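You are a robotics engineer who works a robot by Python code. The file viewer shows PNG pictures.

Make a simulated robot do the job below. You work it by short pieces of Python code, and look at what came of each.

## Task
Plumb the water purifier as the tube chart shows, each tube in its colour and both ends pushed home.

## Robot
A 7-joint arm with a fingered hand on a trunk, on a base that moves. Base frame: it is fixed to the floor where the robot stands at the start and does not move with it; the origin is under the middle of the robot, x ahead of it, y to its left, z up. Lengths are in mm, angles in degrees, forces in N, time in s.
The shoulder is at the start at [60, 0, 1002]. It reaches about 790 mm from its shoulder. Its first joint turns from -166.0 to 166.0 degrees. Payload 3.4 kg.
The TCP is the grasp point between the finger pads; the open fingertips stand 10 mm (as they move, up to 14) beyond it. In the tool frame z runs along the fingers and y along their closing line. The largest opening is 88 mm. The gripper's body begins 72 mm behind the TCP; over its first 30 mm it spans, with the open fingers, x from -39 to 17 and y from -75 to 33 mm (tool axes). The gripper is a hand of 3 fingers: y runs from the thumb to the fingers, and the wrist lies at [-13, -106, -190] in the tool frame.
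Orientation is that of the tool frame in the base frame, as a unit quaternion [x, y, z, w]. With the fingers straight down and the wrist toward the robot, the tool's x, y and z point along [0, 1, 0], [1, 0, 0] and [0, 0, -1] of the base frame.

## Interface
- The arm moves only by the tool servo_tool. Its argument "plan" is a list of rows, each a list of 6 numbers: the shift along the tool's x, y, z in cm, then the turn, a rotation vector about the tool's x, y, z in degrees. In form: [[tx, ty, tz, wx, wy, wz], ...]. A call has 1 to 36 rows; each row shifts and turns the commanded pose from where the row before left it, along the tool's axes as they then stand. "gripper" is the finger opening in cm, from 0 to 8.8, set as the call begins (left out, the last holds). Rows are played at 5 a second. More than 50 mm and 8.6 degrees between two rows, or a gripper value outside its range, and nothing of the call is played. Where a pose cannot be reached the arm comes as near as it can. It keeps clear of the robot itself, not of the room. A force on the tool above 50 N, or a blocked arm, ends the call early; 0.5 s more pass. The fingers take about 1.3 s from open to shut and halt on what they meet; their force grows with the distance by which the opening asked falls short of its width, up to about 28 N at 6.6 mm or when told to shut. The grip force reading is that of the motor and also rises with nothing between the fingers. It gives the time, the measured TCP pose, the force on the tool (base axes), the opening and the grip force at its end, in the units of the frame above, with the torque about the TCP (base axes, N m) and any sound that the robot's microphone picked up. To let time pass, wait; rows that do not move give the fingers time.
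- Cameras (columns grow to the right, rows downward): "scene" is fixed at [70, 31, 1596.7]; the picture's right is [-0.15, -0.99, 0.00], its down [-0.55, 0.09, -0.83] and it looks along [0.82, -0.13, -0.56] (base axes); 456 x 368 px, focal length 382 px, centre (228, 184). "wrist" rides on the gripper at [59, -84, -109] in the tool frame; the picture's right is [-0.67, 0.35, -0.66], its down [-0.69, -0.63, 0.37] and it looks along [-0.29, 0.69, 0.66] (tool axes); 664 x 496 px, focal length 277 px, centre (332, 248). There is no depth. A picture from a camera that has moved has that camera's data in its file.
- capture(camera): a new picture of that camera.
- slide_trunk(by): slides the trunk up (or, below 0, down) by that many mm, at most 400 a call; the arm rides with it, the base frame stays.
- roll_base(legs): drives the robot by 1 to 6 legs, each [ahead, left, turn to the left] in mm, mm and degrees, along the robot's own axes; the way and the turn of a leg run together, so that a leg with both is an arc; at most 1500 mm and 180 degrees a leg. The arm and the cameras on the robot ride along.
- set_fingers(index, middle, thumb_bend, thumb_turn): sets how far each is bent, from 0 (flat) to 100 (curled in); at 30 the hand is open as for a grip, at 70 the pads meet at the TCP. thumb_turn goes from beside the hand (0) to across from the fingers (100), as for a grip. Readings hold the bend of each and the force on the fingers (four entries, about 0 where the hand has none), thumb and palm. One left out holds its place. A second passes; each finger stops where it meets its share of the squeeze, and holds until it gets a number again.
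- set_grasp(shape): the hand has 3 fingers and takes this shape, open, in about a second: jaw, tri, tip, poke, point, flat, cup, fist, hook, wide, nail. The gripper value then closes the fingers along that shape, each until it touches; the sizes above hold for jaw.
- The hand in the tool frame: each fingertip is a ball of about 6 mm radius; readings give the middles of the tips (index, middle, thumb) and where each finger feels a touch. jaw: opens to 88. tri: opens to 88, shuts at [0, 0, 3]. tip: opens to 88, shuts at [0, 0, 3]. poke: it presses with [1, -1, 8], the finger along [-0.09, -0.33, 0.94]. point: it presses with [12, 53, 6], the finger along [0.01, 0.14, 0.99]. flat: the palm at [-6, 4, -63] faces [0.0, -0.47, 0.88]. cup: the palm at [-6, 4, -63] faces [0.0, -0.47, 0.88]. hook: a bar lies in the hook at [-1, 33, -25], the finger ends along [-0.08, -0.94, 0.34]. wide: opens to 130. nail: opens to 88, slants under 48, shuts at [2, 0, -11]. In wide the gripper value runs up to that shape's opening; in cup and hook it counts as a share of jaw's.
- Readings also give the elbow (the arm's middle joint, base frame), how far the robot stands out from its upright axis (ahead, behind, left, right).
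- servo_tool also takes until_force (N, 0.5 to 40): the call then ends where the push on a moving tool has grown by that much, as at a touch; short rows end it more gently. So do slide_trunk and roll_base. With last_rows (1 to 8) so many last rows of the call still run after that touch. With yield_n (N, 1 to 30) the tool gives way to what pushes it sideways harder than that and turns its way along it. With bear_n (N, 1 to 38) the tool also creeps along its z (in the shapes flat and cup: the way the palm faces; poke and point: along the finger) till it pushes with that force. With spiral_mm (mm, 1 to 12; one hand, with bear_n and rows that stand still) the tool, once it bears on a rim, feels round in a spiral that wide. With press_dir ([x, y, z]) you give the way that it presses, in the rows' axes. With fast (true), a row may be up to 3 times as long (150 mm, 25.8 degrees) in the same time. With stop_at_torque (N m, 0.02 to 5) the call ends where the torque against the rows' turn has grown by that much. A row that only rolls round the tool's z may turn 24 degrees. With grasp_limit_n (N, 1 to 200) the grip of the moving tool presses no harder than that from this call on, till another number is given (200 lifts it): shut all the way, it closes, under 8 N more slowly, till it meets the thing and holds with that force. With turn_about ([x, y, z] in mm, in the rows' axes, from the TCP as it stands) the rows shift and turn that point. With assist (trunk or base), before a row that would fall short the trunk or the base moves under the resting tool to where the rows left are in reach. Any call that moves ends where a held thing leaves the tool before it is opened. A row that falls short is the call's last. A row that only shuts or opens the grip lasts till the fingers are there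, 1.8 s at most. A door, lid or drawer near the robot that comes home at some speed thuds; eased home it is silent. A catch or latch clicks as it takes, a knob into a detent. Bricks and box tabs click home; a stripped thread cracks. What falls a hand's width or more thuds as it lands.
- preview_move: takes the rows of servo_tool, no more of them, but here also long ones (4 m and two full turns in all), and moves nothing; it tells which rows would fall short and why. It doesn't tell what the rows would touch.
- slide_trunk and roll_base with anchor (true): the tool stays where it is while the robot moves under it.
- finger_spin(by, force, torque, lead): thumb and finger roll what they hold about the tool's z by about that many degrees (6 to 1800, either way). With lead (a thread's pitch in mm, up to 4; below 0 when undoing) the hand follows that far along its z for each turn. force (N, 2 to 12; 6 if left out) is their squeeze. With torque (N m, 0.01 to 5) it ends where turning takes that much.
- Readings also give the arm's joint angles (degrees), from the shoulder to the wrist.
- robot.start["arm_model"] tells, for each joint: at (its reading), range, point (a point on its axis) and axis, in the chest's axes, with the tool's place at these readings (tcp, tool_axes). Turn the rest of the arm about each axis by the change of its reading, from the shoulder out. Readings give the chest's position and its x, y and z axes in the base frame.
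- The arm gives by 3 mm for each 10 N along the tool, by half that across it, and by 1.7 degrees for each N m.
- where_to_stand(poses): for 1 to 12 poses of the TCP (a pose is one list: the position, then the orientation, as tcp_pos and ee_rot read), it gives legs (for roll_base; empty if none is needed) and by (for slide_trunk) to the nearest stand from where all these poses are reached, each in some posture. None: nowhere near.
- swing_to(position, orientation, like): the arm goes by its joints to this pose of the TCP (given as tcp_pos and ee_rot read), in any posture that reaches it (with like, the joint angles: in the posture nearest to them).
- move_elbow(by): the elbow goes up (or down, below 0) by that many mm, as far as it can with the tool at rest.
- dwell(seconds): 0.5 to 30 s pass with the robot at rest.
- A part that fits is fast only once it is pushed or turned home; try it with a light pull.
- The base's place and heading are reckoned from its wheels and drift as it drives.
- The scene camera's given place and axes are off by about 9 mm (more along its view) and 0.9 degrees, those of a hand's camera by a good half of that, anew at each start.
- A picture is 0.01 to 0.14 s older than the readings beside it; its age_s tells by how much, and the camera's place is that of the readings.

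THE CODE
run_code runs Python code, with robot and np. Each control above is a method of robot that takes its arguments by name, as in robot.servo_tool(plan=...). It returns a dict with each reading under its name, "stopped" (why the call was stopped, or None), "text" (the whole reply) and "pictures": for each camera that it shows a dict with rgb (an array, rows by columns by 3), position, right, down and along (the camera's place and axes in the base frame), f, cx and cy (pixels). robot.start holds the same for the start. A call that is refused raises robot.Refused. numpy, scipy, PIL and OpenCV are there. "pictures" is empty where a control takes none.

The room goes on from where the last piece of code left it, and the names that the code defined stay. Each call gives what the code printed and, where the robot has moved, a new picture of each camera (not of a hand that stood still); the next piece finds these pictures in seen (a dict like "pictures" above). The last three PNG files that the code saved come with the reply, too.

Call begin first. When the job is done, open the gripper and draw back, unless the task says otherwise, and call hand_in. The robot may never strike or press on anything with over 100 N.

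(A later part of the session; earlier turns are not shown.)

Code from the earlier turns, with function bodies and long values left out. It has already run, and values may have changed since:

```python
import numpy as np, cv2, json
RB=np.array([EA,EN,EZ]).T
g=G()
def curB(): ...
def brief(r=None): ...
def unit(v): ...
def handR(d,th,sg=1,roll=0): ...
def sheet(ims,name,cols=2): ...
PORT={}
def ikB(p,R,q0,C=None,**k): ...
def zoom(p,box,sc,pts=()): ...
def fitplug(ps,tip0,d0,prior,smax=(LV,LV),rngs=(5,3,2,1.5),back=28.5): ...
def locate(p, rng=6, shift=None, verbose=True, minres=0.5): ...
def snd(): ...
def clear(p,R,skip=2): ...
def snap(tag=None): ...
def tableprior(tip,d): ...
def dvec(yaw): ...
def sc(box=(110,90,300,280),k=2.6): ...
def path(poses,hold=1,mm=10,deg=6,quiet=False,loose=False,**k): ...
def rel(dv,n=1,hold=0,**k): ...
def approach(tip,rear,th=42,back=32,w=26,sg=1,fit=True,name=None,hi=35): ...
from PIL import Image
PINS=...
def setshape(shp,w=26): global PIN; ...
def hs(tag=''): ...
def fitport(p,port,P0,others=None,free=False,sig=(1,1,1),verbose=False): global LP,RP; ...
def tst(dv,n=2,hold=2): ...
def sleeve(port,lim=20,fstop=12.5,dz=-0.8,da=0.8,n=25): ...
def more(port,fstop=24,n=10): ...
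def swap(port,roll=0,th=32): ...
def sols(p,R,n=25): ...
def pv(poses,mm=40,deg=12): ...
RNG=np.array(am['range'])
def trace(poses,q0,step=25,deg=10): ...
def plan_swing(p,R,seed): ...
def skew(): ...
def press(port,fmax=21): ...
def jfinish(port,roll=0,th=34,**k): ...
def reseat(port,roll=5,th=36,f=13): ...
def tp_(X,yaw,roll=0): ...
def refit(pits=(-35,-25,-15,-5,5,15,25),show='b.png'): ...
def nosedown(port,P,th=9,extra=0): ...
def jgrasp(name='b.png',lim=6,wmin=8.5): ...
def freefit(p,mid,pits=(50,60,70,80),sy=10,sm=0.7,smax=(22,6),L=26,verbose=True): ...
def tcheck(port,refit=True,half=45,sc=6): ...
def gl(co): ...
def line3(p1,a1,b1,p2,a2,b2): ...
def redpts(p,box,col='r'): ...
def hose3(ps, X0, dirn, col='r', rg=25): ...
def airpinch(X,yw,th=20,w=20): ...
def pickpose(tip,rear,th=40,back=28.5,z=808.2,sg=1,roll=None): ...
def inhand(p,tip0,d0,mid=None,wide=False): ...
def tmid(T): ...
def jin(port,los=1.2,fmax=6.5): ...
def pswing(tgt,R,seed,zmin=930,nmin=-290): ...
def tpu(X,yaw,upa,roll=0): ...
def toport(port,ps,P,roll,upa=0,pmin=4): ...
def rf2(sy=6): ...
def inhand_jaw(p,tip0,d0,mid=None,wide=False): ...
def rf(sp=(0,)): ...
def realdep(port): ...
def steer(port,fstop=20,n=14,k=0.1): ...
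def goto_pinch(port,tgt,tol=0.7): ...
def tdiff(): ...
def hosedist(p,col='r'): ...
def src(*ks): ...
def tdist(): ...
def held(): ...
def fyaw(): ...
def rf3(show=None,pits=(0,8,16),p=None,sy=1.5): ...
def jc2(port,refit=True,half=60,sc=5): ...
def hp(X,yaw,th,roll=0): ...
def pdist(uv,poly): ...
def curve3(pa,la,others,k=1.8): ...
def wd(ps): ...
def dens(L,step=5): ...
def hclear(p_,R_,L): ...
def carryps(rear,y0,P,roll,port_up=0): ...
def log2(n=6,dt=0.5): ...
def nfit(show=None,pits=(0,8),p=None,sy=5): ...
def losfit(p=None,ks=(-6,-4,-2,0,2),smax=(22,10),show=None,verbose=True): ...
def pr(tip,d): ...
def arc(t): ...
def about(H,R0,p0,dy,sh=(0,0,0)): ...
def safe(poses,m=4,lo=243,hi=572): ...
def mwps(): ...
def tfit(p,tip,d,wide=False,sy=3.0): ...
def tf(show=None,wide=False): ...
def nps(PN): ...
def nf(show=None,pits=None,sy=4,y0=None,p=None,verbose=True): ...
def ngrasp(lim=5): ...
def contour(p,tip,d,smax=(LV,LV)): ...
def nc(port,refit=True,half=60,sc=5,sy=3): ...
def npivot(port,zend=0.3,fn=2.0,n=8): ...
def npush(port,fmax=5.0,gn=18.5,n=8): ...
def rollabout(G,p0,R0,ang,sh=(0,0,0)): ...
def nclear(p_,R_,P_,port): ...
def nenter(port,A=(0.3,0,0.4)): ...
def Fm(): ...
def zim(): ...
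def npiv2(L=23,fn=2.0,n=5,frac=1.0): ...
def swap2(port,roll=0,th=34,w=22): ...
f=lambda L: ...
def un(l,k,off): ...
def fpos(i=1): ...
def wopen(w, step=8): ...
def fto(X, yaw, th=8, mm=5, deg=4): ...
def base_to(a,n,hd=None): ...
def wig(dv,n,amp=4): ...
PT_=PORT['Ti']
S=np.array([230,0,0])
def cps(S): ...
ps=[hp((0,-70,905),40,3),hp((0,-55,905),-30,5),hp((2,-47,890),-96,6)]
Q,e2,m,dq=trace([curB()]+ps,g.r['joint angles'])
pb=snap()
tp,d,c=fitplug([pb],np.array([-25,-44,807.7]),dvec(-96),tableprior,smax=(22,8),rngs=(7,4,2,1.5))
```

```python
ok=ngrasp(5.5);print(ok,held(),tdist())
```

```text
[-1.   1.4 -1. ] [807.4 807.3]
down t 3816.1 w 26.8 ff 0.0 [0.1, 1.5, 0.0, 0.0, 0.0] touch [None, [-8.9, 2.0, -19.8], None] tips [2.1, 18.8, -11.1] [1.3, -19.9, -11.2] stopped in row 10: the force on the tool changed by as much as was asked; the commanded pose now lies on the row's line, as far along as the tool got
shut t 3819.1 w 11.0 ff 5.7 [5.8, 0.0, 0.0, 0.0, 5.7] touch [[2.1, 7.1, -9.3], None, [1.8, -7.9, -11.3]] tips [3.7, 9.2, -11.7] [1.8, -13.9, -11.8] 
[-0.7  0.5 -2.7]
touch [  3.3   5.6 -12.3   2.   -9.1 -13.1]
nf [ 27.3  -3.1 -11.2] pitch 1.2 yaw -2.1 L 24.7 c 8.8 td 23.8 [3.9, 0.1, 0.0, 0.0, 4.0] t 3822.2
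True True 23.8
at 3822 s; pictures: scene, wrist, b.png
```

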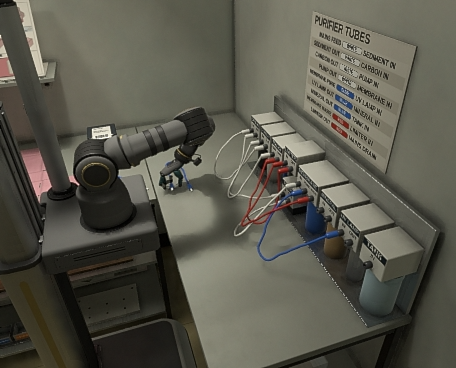

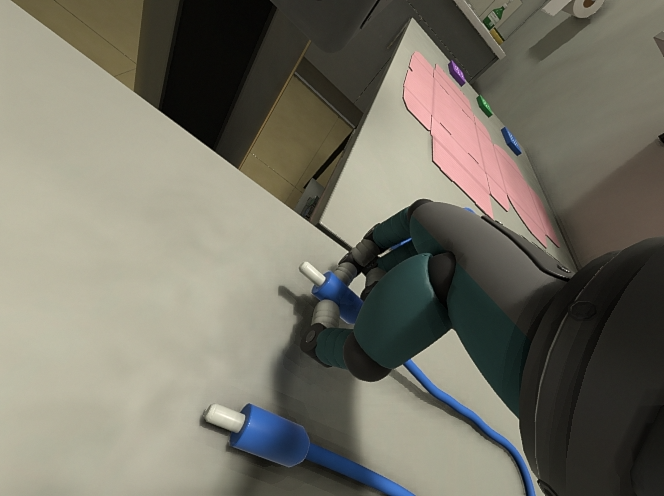

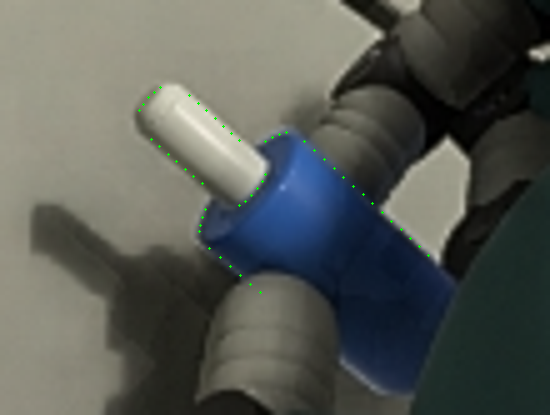

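```python
ps=[hp((-30,-48,845),-95,8),hp((-200,-52,850),-92,10)]
path(safe(ps),mm=14,deg=5,hold=1);print(held(),tdist());im=nf()
sheet([im,sc((120,130,300,290),3.2)],'a.png',2)
```

```text
t 3825.9 B [-200.4  -49.4  837.7] F [-0.2  0.   0.6] w 10.2 ff 5.9 q [ 33.  58.  55. 120. 140. -72.  57.] 
True 23.8
nf [ 27.1  -3.  -11.9] pitch -0.4 yaw -2.1 L 24.5 c 8.0 td 23.8 [3.9, 0.1, 0.0, 0.1, 3.9] t 3825.9
at 3826 s; pictures: scene, wrist, a.png
```

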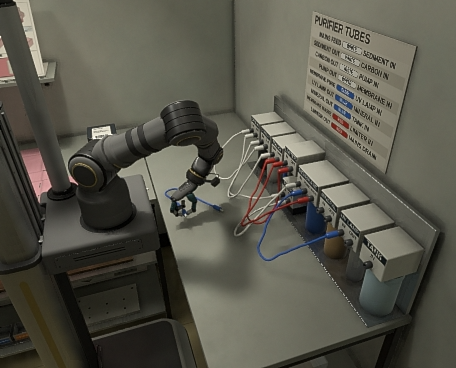

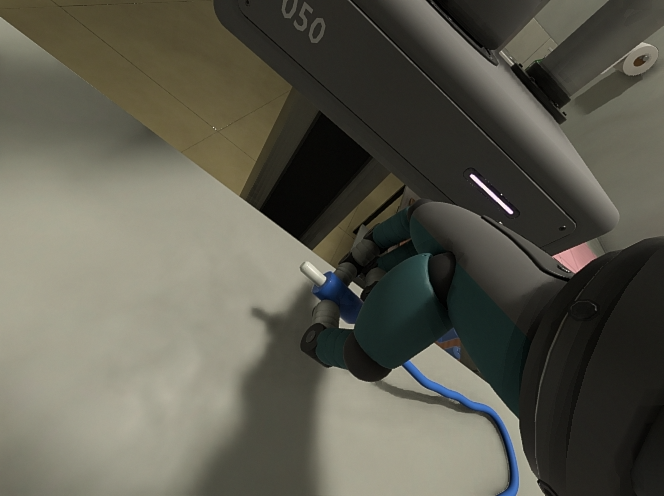

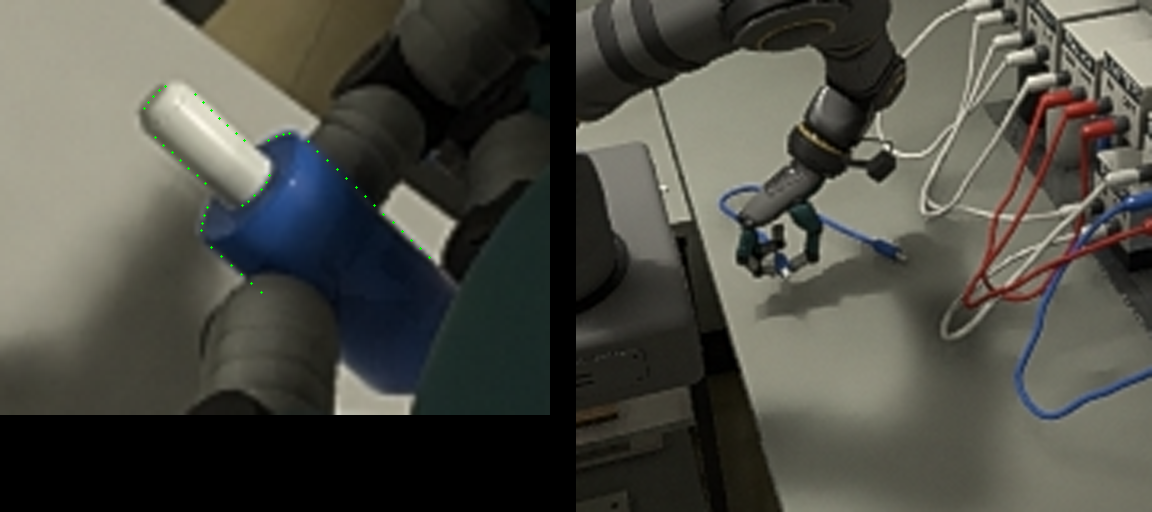

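```python
ps=[hp((-260,-48,885),-92,14),hp((-400,-48,890),-90,14)]
path(safe(ps),mm=12,deg=5,hold=1);print(held(),tdist());im=nf()
sheet([im,sc((130,170,330,330),3.2)],'a.png',2)
```

```text
t 3830.8 B [-400.   -49.5  880.7] F [0.8 0.1 0.2] w 10.1 ff 5.0 q [ 63.  44.  53. 124. 131. -80.  30.] 
True 23.8
nf [ 27.5  -4.6 -14.7] pitch -6.4 yaw -5.7 L 25.0 c 10.5 td 23.8 [3.9, 0.0, 0.1, 0.0, 3.7] t 3830.8
at 3831 s; pictures: scene, wrist, a.png
```

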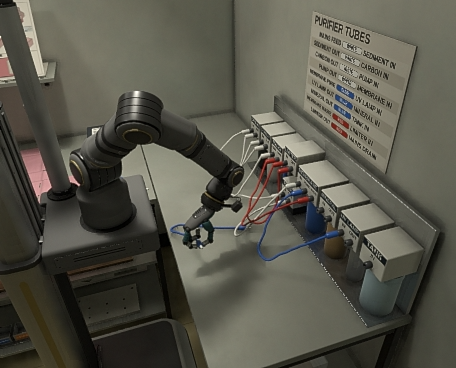

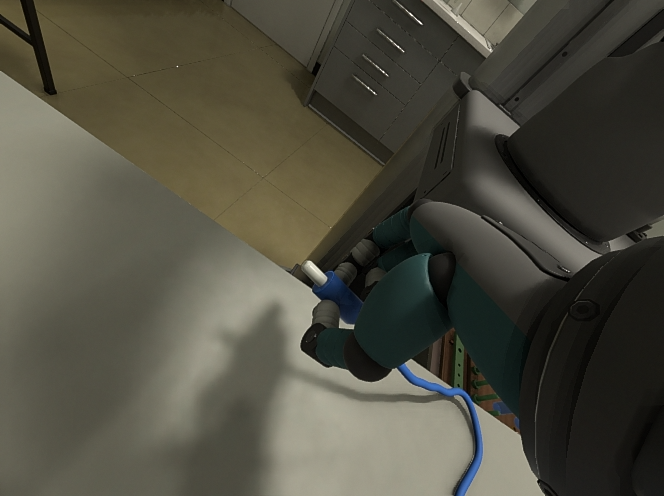

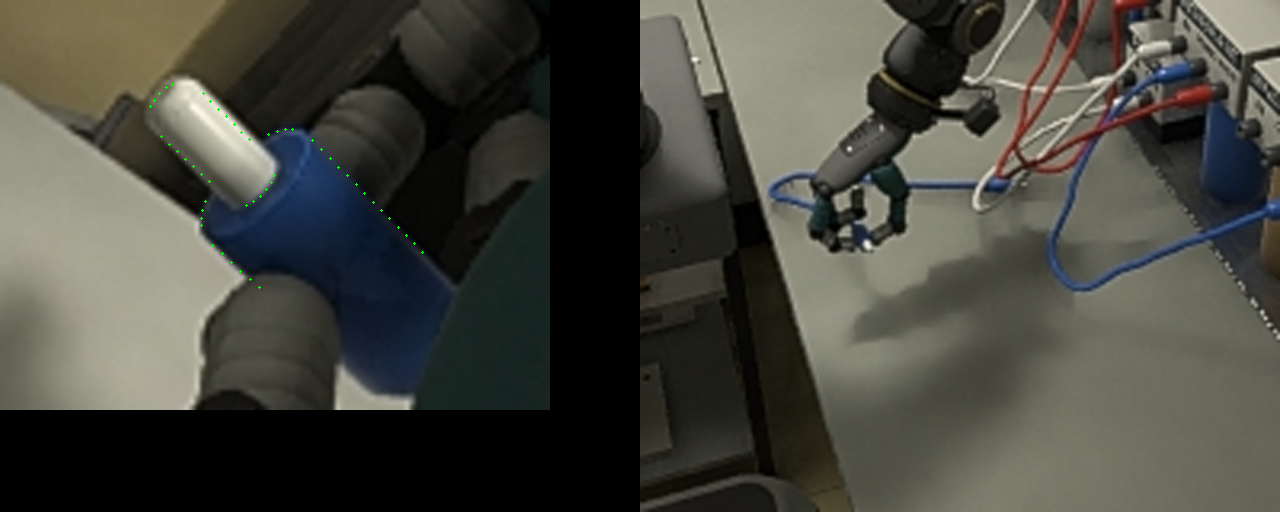

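```python
g.r=robot.roll_base(legs=[base_to(-380,225)]);print(g.r['stopped'],held(),tdist())
g.r=robot.roll_base(legs=[base_to(-510,215)],anchor=True);print(g.r['stopped'],held(),tdist());brief();im=nf()
sheet([im,sc((130,190,370,360),3.2)],'a.png',2)
```

```text
None True 22.7
None True 22.4
t 3836.3 B [-523.4  -48.5  880.5] F [ 0.6 -0.3  0.1] w 9.7 ff 5.6 q [ 47.  46.  59. 128. 141. -77.  50.] 
nf [ 27.6  -5.2 -14.7] pitch -6.0 yaw -5.9 L 25.2 c 14.8 td 22.4 [5.3, 0.1, 0.1, 0.1, 5.1] t 3836.3
at 3837 s; pictures: scene, wrist, a.png
```

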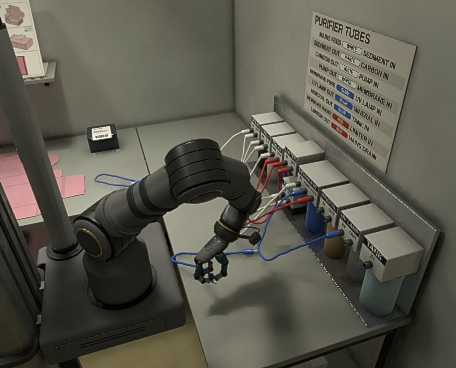

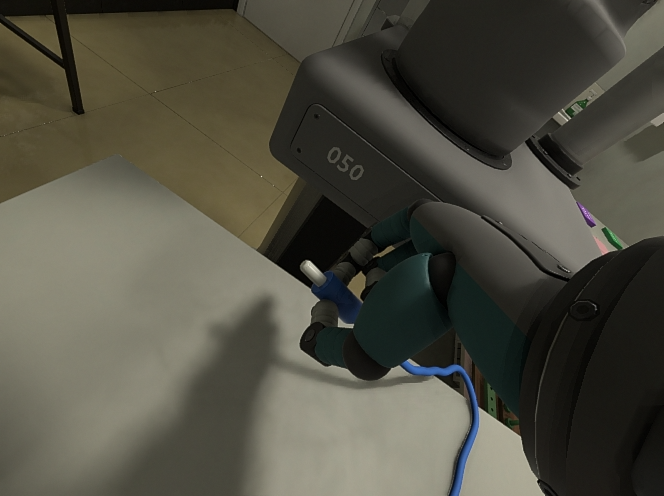

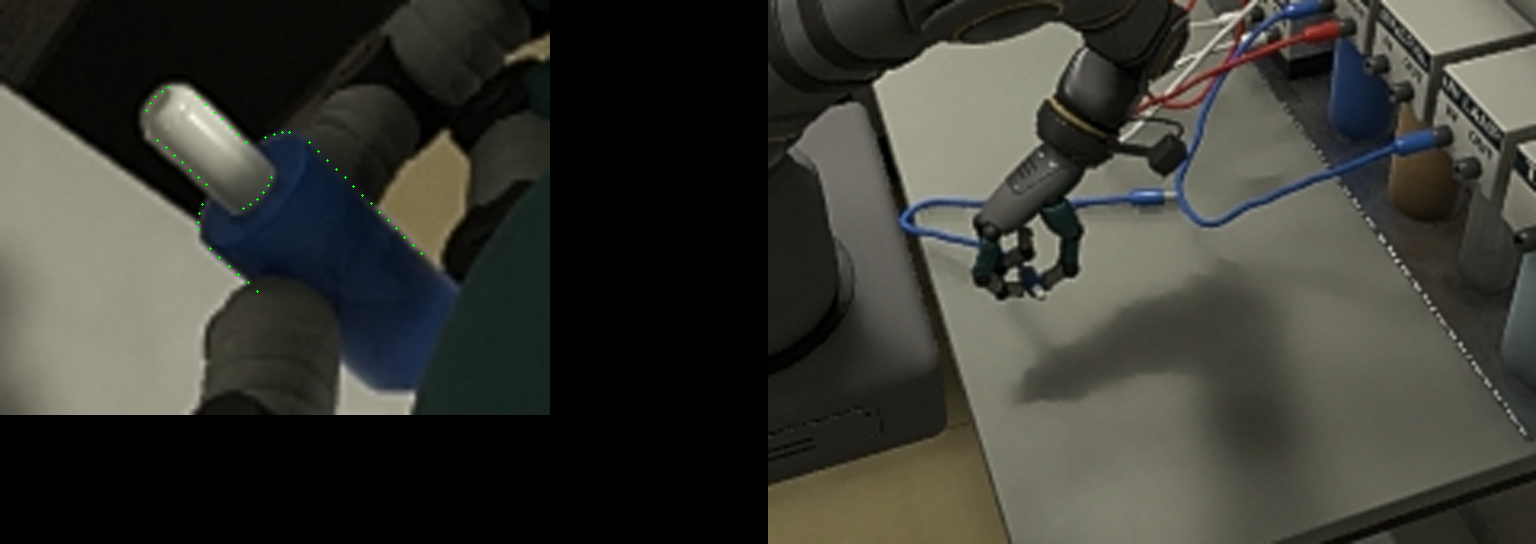

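```python
PT_=PORT['Ti']+[-2,2,-1]
ps=[hp((-600,-80,900),-70,16),hp((-655,-150,925),-42,20),hp((-668,-225,950),-16,20,8),hp(PT_+[0,75,-8],-6,16,20)]
Q,e2,m,dq=trace([curB()]+ps,g.r['joint angles']);print(Q[-1].round(),e2,m.round(),dq,wd(ps))
path(safe(ps[:2]),mm=12,deg=4,hold=0,quiet=True);im0=sc((170,190,410,360),3.2);print(held(),tdist())
path(safe(ps[2:]),mm=12,deg=4,hold=1);print(held(),tdist());im=nf()
sheet([im0,sc((170,190,410,360),3.2),im],'a.png',2)
```

```text
[ 60.  40.  57. 107. 113. -53. -46.] 8.284001092925494e-06 [104.  67.  84.  18.  26.  34. 119.] 8.123980968816731 [312, 317, 332, 397]
True 23.0
t 3844.2 B [-656.5 -290.2  938.8] F [-0.5 -0.1 -1. ] w 9.2 ff 5.8 q [ 66.  46.  65. 107. 106. -60. -44.] 
True 20.9
nf [ 26.3  -3.6 -17.6] pitch -13.7 yaw -3.3 L 24.2 c 14.1 td 20.9 [5.2, 0.0, 0.0, 0.0, 5.1] t 3844.2
at 3844 s; pictures: scene, wrist, a.png
```

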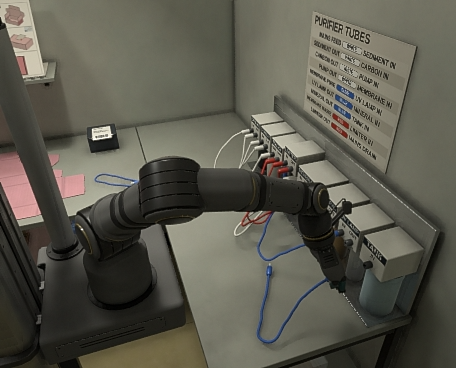

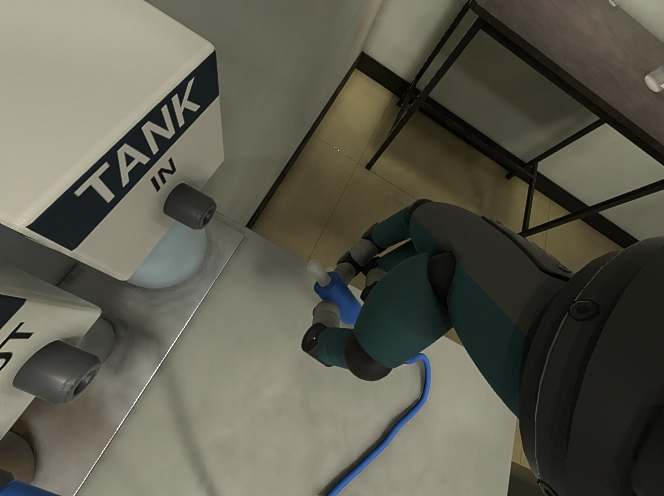

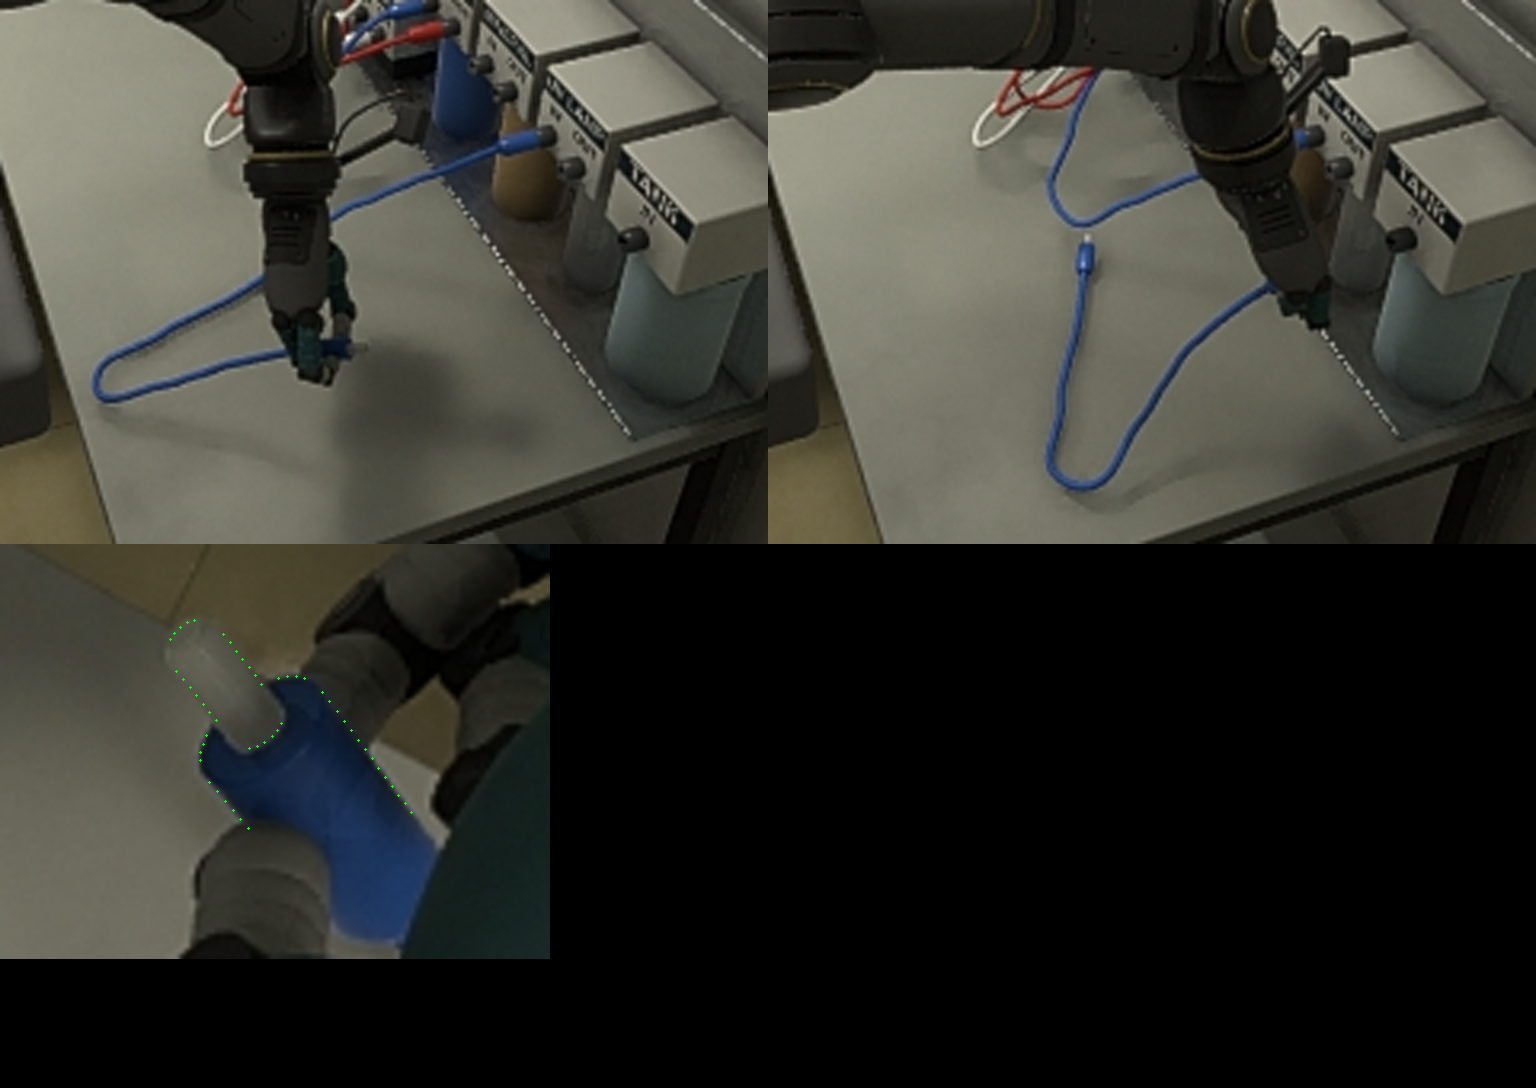

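```python
f_=locate(g.last,minres=0.35,verbose=False);P=f_(PORT['Ti']) if f_ else PT_;print('label',P if f_ else None)
P1,x,cp=fitport(g.last,'Ti',P,sig=(3,3,3));print(P1,cp)
def aimR(th,roll):
    ys=np.arange(-25,25,0.25);return handR(dvec(ys[np.argmin([abs((handR(dvec(y),th,1,roll)@g.dir)[0]) for y in ys])]),th,1,roll)
g.P=P.copy();g.P0=P.copy();R=aimR(9,15);print(R@g.dir*57.3,clear(P+[0,-4,0]-R@g.tip,R))
path(safe([(P+[0,22,0]-R@g.tip,R)]),mm=8,deg=3,hold=1,quiet=True);im=nc('Ti');Image.fromarray(im).save('a.png')
```

```text
locate: too few 0
label None
[-660.2 -362.2  961.3] 4.38747921614276
[  0.  -52.8  22.2] (17.4, 3, 24)
off [-2.5 19.7 -0.8] dir [-2.2 23.8] grip [ -2.4  41.7 -10.4] | pitch -16.1 yaw -1.7 c 9.0 | P [-659.3 -364.2  961. ] 9.0 | F [ 0.6 -0.1 -0.2] ff [5.2, 5.1] 20.9
at 3846 s; pictures: scene, wrist, a.png
```

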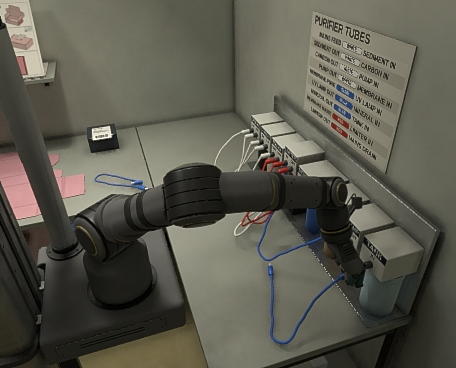

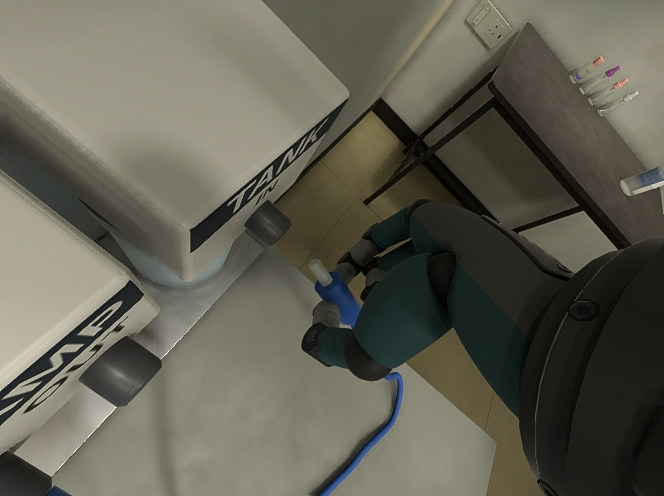

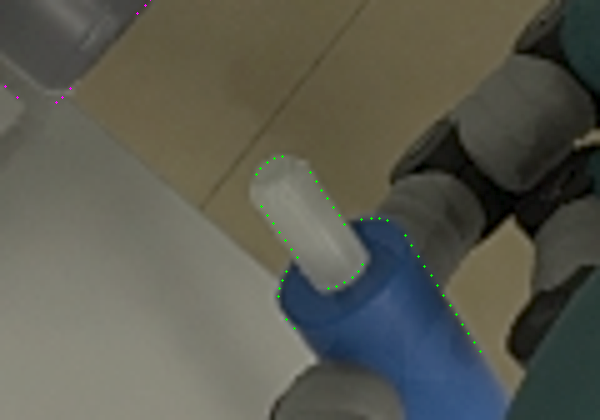

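```python
g.P0=np.array([-659.7,-363.4,961.1])
rel(np.array([0.3,10,0.4])-g.off,3,1);im=nc('Ti')
ims,ok=nenter('Ti');print(ok);sheet(([im]+ims)[-6:],'a.png',3)
```

```text
off [ 3.5 10.2  3.8] dir [-0.6 29.2] grip [ 3.1 31.9 -7.3] | pitch -21.5 yaw -4.5 c 8.9 | P [-661.8 -363.4  959.1] 4.8 | F [-0.2  0.7 -0.1] ff [4.9, 4.7] 23.1 
off [ 0.8  5.2 -0.4] dir [-0.8 29.2] grip [  0.5  26.9 -11.6] | pitch -21.6 yaw -4.3 c 9.9 | P [-661.8 -362.7  958.5] 6.6 | F [-0.7  0.2  0.4] ff [4.9, 4.7] 23.1 
off [-1.2  2.9  0. ] dir [-0.9 29.6] grip [ -1.5  24.5 -11.2] | pitch -22.0 yaw -4.3 c 10.4 | P [-661.2 -362.7  959.2] 4.3 | F [ 0.4 -0.4 -0.4] ff [4.9, 4.7] 23.1 
off [1.2 2.6 1.2] dir [-0.1 29.4] grip [  0.8  23.7 -10. ] | pitch -21.7 yaw -5.0 c 8.4 | P [-662.1 -362.9  959.7] 5.0 | F [ 0.1 -0.1  0. ] ff [4.9, 4.7] 23.1 
off [-0.9  1.4 -1. ] dir [-3.  23.7] grip [ -0.5  23.2 -10.5] | pitch -16.2 yaw -0.7 c 11.6 | P [-662.  -362.9  959.5] 5.2 | F [-0.6 -0.3  0.7] ff [5.2, 4.9] 23.0 
not aligned
False
at 3850 s; pictures: scene, wrist, a.png
```

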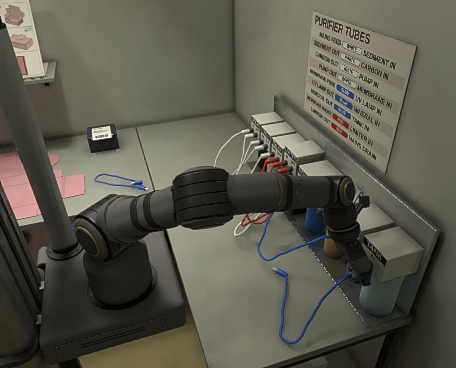

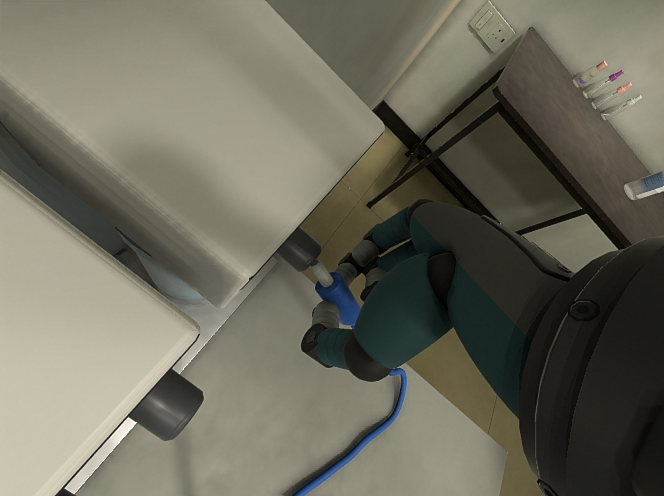

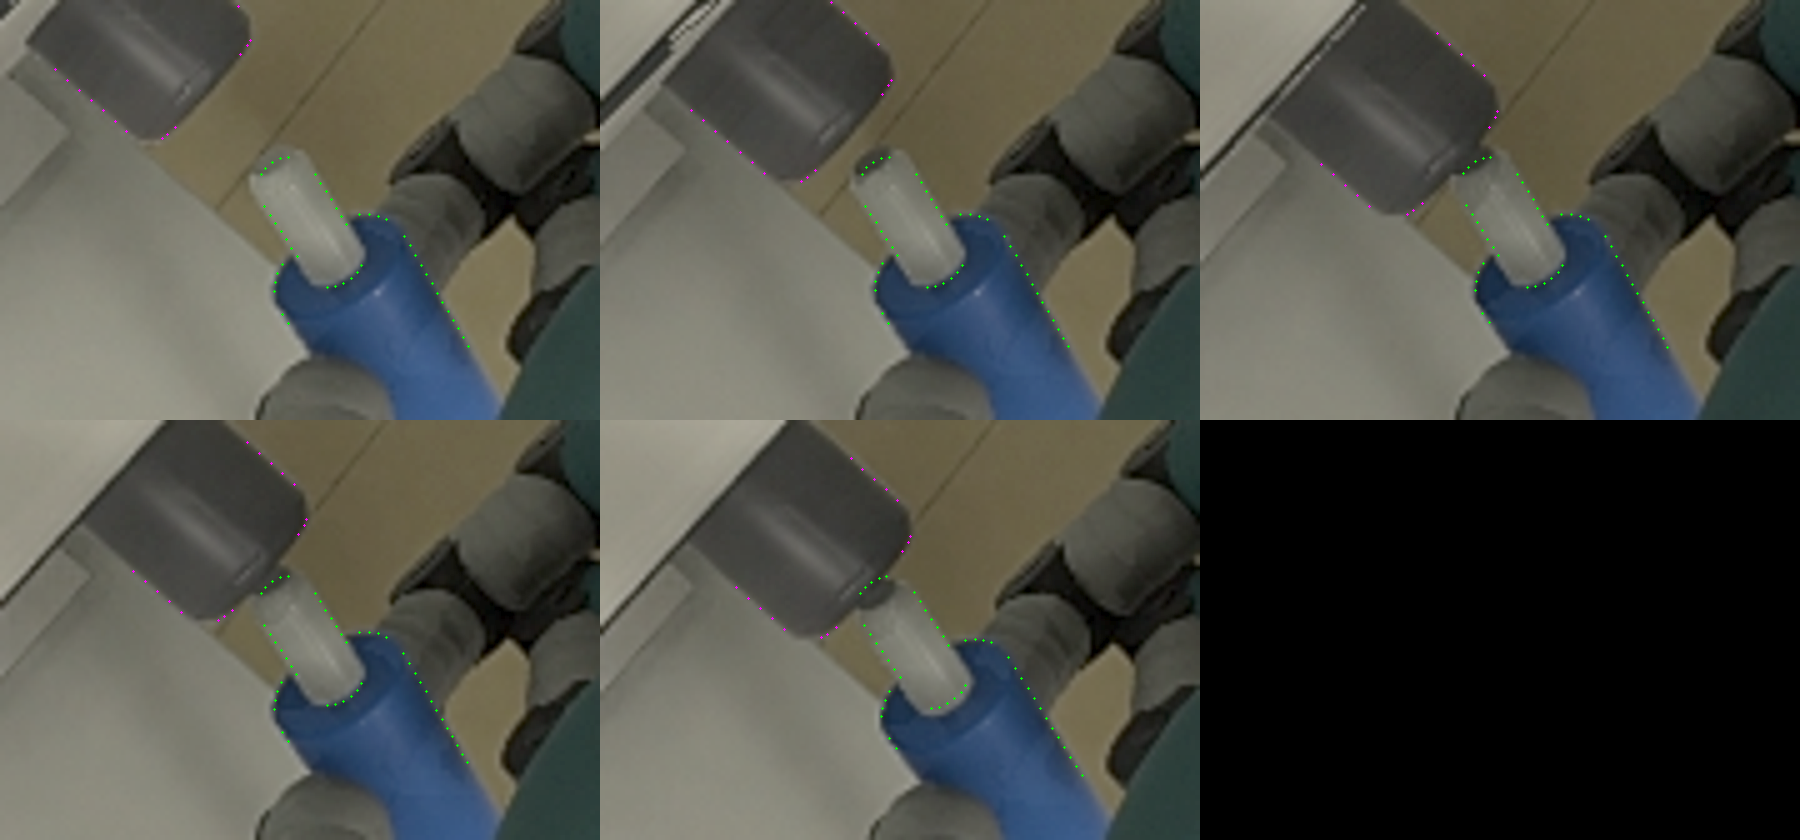

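```python
rel([0,2,0],1,1);T=[]
for i in range(3):
    t=g.r.get('touch')
    if t and t[0] and t[2]: T.append([t[0],t[2]])
    g.r=robot.dwell(seconds=0.5)
print(np.array(T).reshape(-1,6),g.jmid,g.r['fingertips'])
p=snap();ims=[]
for pit in (-14,-18,-22):
    ims.append(nf(p=p,pits=(pit,),sy=4))
ims.append(zoom(p,(290,235,370,315),7));sheet(ims,'a.png',2)
```

```text
[[  2.1   5.4 -12.5   2.5  -8.8 -11.4]
 [  1.5   4.8 -12.    2.4  -8.4 -13.5]
 [  1.8   6.8 -10.9   1.7  -9.3 -13.1]] [  2.7  -1.7 -12.7] [[2.6, 9.3, -10.7], [-6.9, -3.7, -47.8], [1.8, -12.9, -12.1]]
nf [ 24.9  -4.5 -21.2] pitch -23.1 yaw -6.6 L 24.0 c 8.9 td 22.2 [4.7, 0.2, 0.0, 0.1, 4.7] t 3852.9
nf [ 24.9  -4.5 -21.2] pitch -23.1 yaw -6.6 L 23.9 c 8.8 td 22.2 [4.7, 0.2, 0.0, 0.1, 4.7] t 3852.9
nf [ 24.9  -4.5 -21.3] pitch -23.2 yaw -6.7 L 24.0 c 8.8 td 22.2 [4.7, 0.2, 0.0, 0.1, 4.7] t 3852.9
at 3853 s; pictures: scene, wrist, a.png
```

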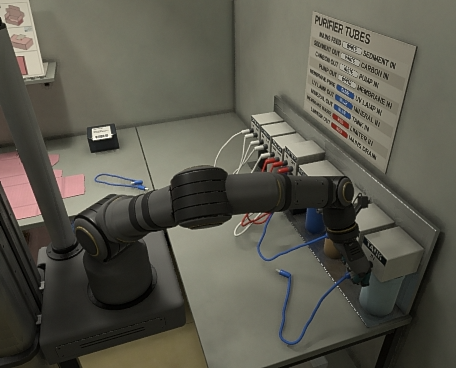

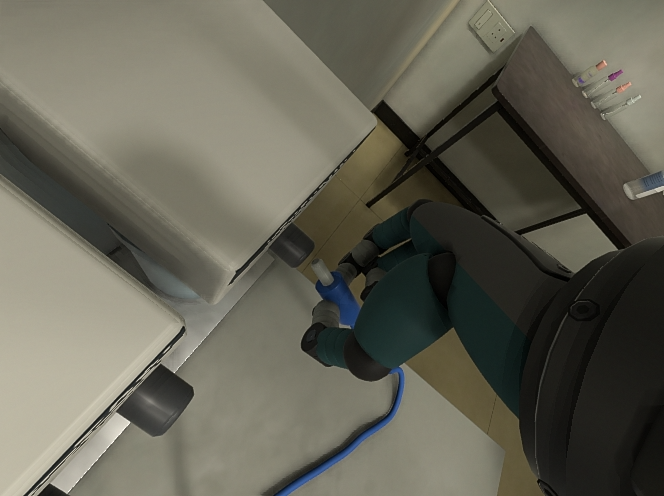

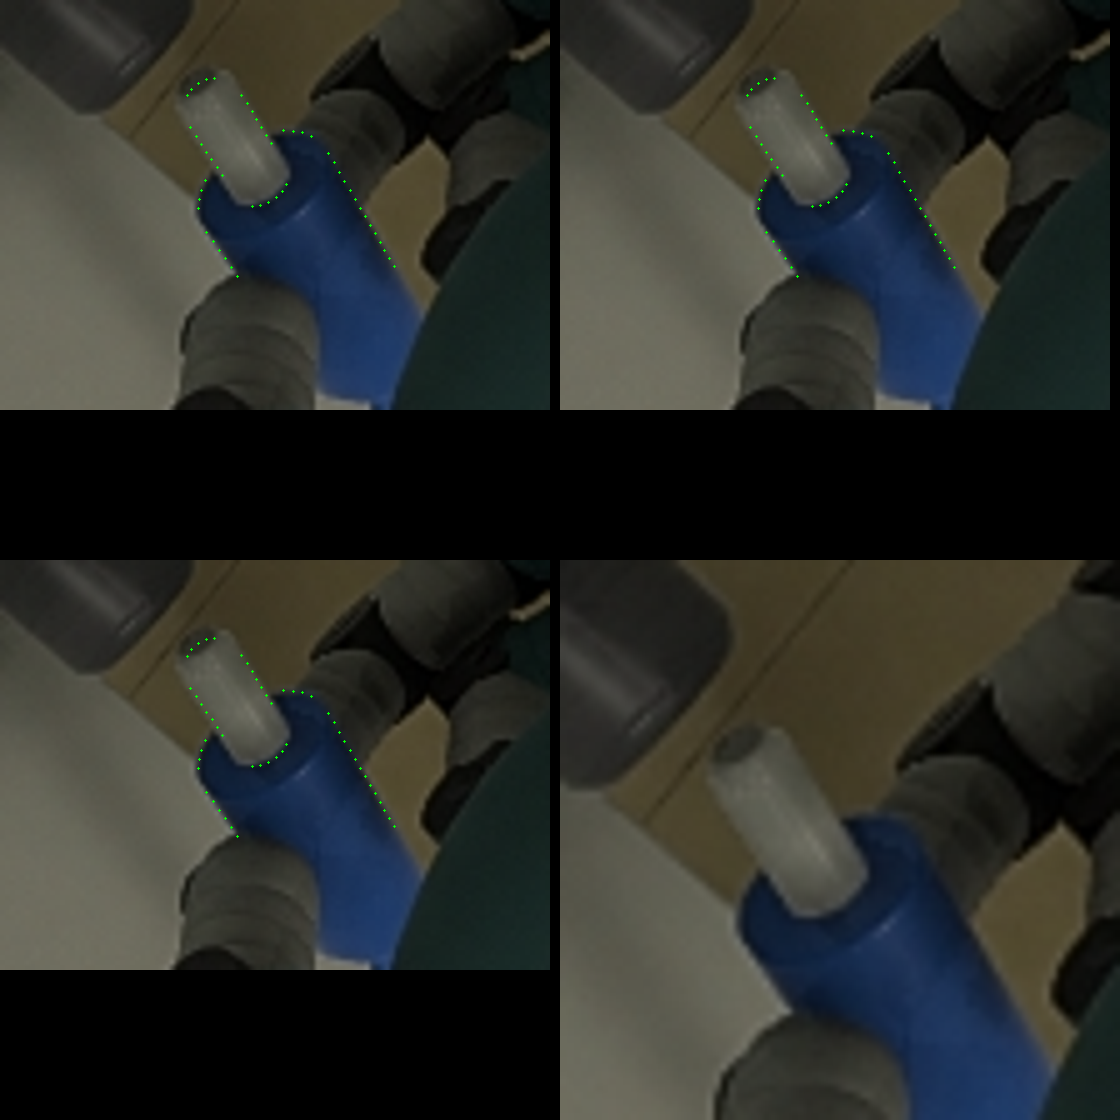

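```python
g.dir=unit([np.cos(np.radians(20.5)),-0.075,-np.sin(np.radians(20.5))]);g.tip=np.array([25.6,-3.7,-20.5]);g.P0=np.array([-661.8,-362.9,959.4])
A=np.array([0.2,0,0.3]);ims=[nc('Ti',refit=False)]
for i in range(4):
    rel((A+[0,2.5,0]-g.off)*0.7,1,2);ims.append(nc('Ti',refit=False))
    if np.linalg.norm((g.off-A)[[0,2]])<0.7: break
if np.linalg.norm((g.off-A)[[0,2]])<1.2:
    for i in range(8):
        rel([0,-1.2,0],1,2);ims.append(nc('Ti',refit=False))
        if g.F[1]>2.3 or g.off[1]<-4 or not held(): break
hs();sheet(ims[-6:],'a.png',3)
```

```text
off [-0.1  5.1  2.8] dir [-0.6 28.3] grip [-0.2 26.6 -8.6] | pitch -20.5 yaw -4.3 c 8.8 | P [-662.7 -362.7  957.9] 2.6 | F [ 0.2  0.2 -0.2] ff [4.7, 4.7] 22.2 
off [0.2 2.9 1. ] dir [-0.6 28.3] grip [  0.1  24.3 -10.4] | pitch -20.5 yaw -4.3 c 8.8 | P [-663.4 -362.3  958.6] 3.2 | F [-0.1  0.1 -0.5] ff [4.7, 4.6] 22.2 
off [1.1 2.8 0.2] dir [-0.6 28.3] grip [  1.   24.3 -11.2] | pitch -20.5 yaw -4.3 c 8.8 | P [-662.7 -362.4  958.3] 2.8 | F [ 0.2 -0.3 -0.4] ff [4.7, 4.8] 22.2 
off [-0.1  2.2  0.4] dir [-0.6 28.3] grip [ -0.2  23.7 -11. ] | pitch -20.5 yaw -4.3 c 8.8 | P [-662.5 -362.5  957.7] 3.3 | F [-0.1  0.  -0.6] ff [4.7, 4.7] 22.2 
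off [0.1 1.3 0.6] dir [-0.6 28.3] grip [ -0.   22.7 -10.9] | pitch -20.5 yaw -4.3 c 8.8 | P [-661.9 -362.6  958.2] 1.7 | F [-0.1 -0.1 -0.1] ff [4.7, 4.7] 22.2 
off [0.8 0.1 0.1] dir [-0.6 28.3] grip [  0.7  21.5 -11.3] | pitch -20.5 yaw -4.3 c 8.8 | P [-662.7 -363.1  958.6] 1.4 | F [-0.7  0.2 -0.3] ff [4.6, 4.7] 22.2 
off [-0.7 -1.1 -0.2] dir [-0.6 28.3] grip [ -0.8  20.4 -11.6] | pitch -20.5 yaw -4.3 c 8.8 | P [-663.2 -361.5  958.5] 2.9 | F [ 0.3  1.  -0.3] ff [4.5, 5.1] 22.2 
off [-0.  -3.  -0.5] dir [-0.6 28.3] grip [ -0.1  18.5 -12. ] | pitch -20.5 yaw -4.3 c 8.8 | P [-662.4 -363.9  958.2] 2.0 | F [0.5 0.9 0.5] ff [4.4, 5.2] 22.2 
off [ 0.1 -3.8 -0.5] dir [-0.7 28.4] grip [  0.   17.6 -11.9] | pitch -20.5 yaw -4.3 c 8.8 | P [-662.8 -362.9  958.7] 1.3 | F [ 1.   0.6 -0.2] ff [4.4, 5.3] 22.2 
off [-0.2 -7.2 -1. ] dir [-0.6 28.3] grip [ -0.3  14.2 -12.4] | pitch -20.5 yaw -4.3 c 8.8 | P [-661.5 -361.8  959. ] 3.9 | F [ 1.3  0.8 -0.1] ff [3.9, 5.1] 22.2 
 t 3859.4 w 9.5 ff 5.4 [3.9, 0.0, 0.0, 0.0, 5.1] touch [[2.0, 5.0, -11.0], None, [2.1, -9.0, -12.9]] tips [2.6, 9.3, -10.7] [1.8, -12.9, -12.1]
at 3859 s; pictures: scene, wrist, a.png
```

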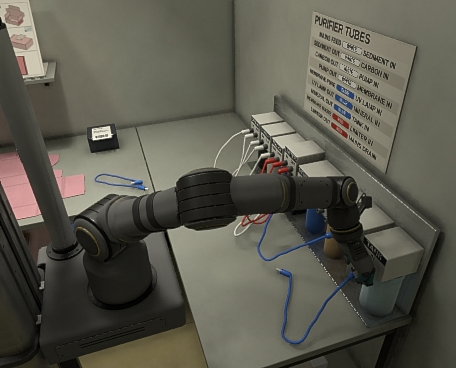

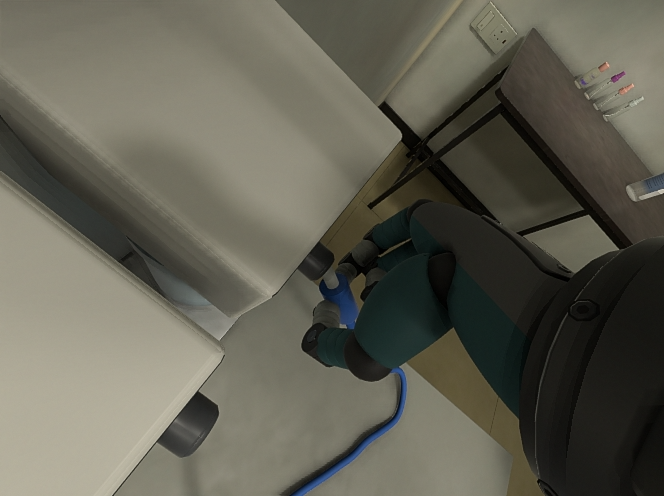

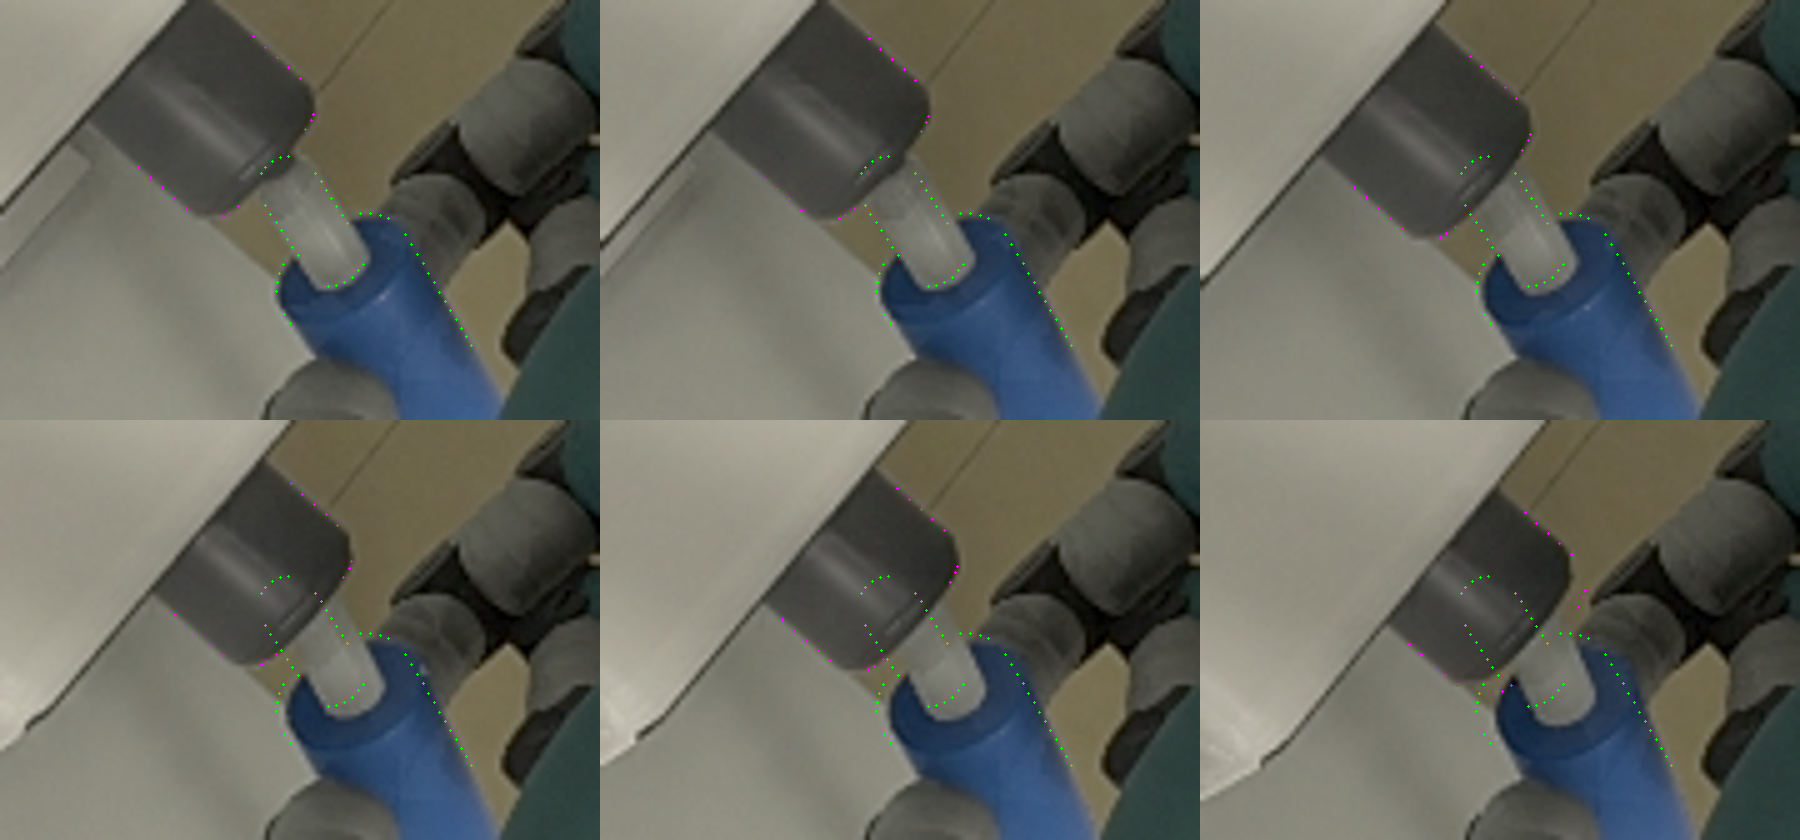

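```python
PF=np.array([-662.6,-362.9,958.4])
def nq():
    t,R=curB();g.goff=t+R@g.jmid-PF;g.F=np.array(g.r.get('mean force',g.r['force']))@RB
    print('grip',g.goff,'r',round(float(np.linalg.norm(g.goff)),1),'F',g.F,'ff',g.r['finger forces'][:5:4],tdist(),snd() or '');return zoom(snap(),(285,235,385,325),5)
def npv(zend=0.3,fn=1.8,n=8):
    ims=[]
    for i in range(n):
        dz=min(2.0,zend-g.goff[2])
        if dz<0.4: break
        dn=dz*max(0,-g.goff[2]-dz/2)/max(g.goff[1],12)+np.clip((g.F[1]-fn)*0.3,-0.7,0.6)
        rel([np.clip(g.F[0]*0.2+(0.4-g.goff[0])*0.2,-0.4,0.4),dn,dz],1,2);ims.append(nq())
        if not held() or np.linalg.norm(g.F)>6.5: break
    return ims
ims=[nq()];ims+=npv(n=7);sheet(ims,'a.png',4)
```

```text
grip [  0.8  15.3 -11.8] r 19.4 F [ 1.3  0.8 -0.1] ff [3.9, 5.1] 22.2 
grip [  0.2  18.9 -10.4] r 21.6 F [ 0.6  0.6 -1.2] ff [4.3, 5.0] 22.2 
grip [-0.4 16.5 -7.8] r 18.2 F [ 0.8  1.  -1.6] ff [4.1, 4.5] 21.9 
grip [ 2.1 19.5 -6.9] r 20.8 F [ 0.   1.1 -2. ] ff [4.4, 4.2] 21.9 
grip [-1.2 20.2 -4.5] r 20.8 F [-0.1  2.  -2. ] ff [4.3, 4.2] 21.9 
grip [-0.1 19.8 -2.1] r 19.9 F [ 0.7  1.1 -1.4] ff [3.6, 3.6] 18.9 
grip [-0.5 20.3  0.3] r 20.3 F [-0.2  0.1 -0.3] ff [4.3, 3.6] 18.9
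at 3867 s; pictures: scene, wrist, a.png
```

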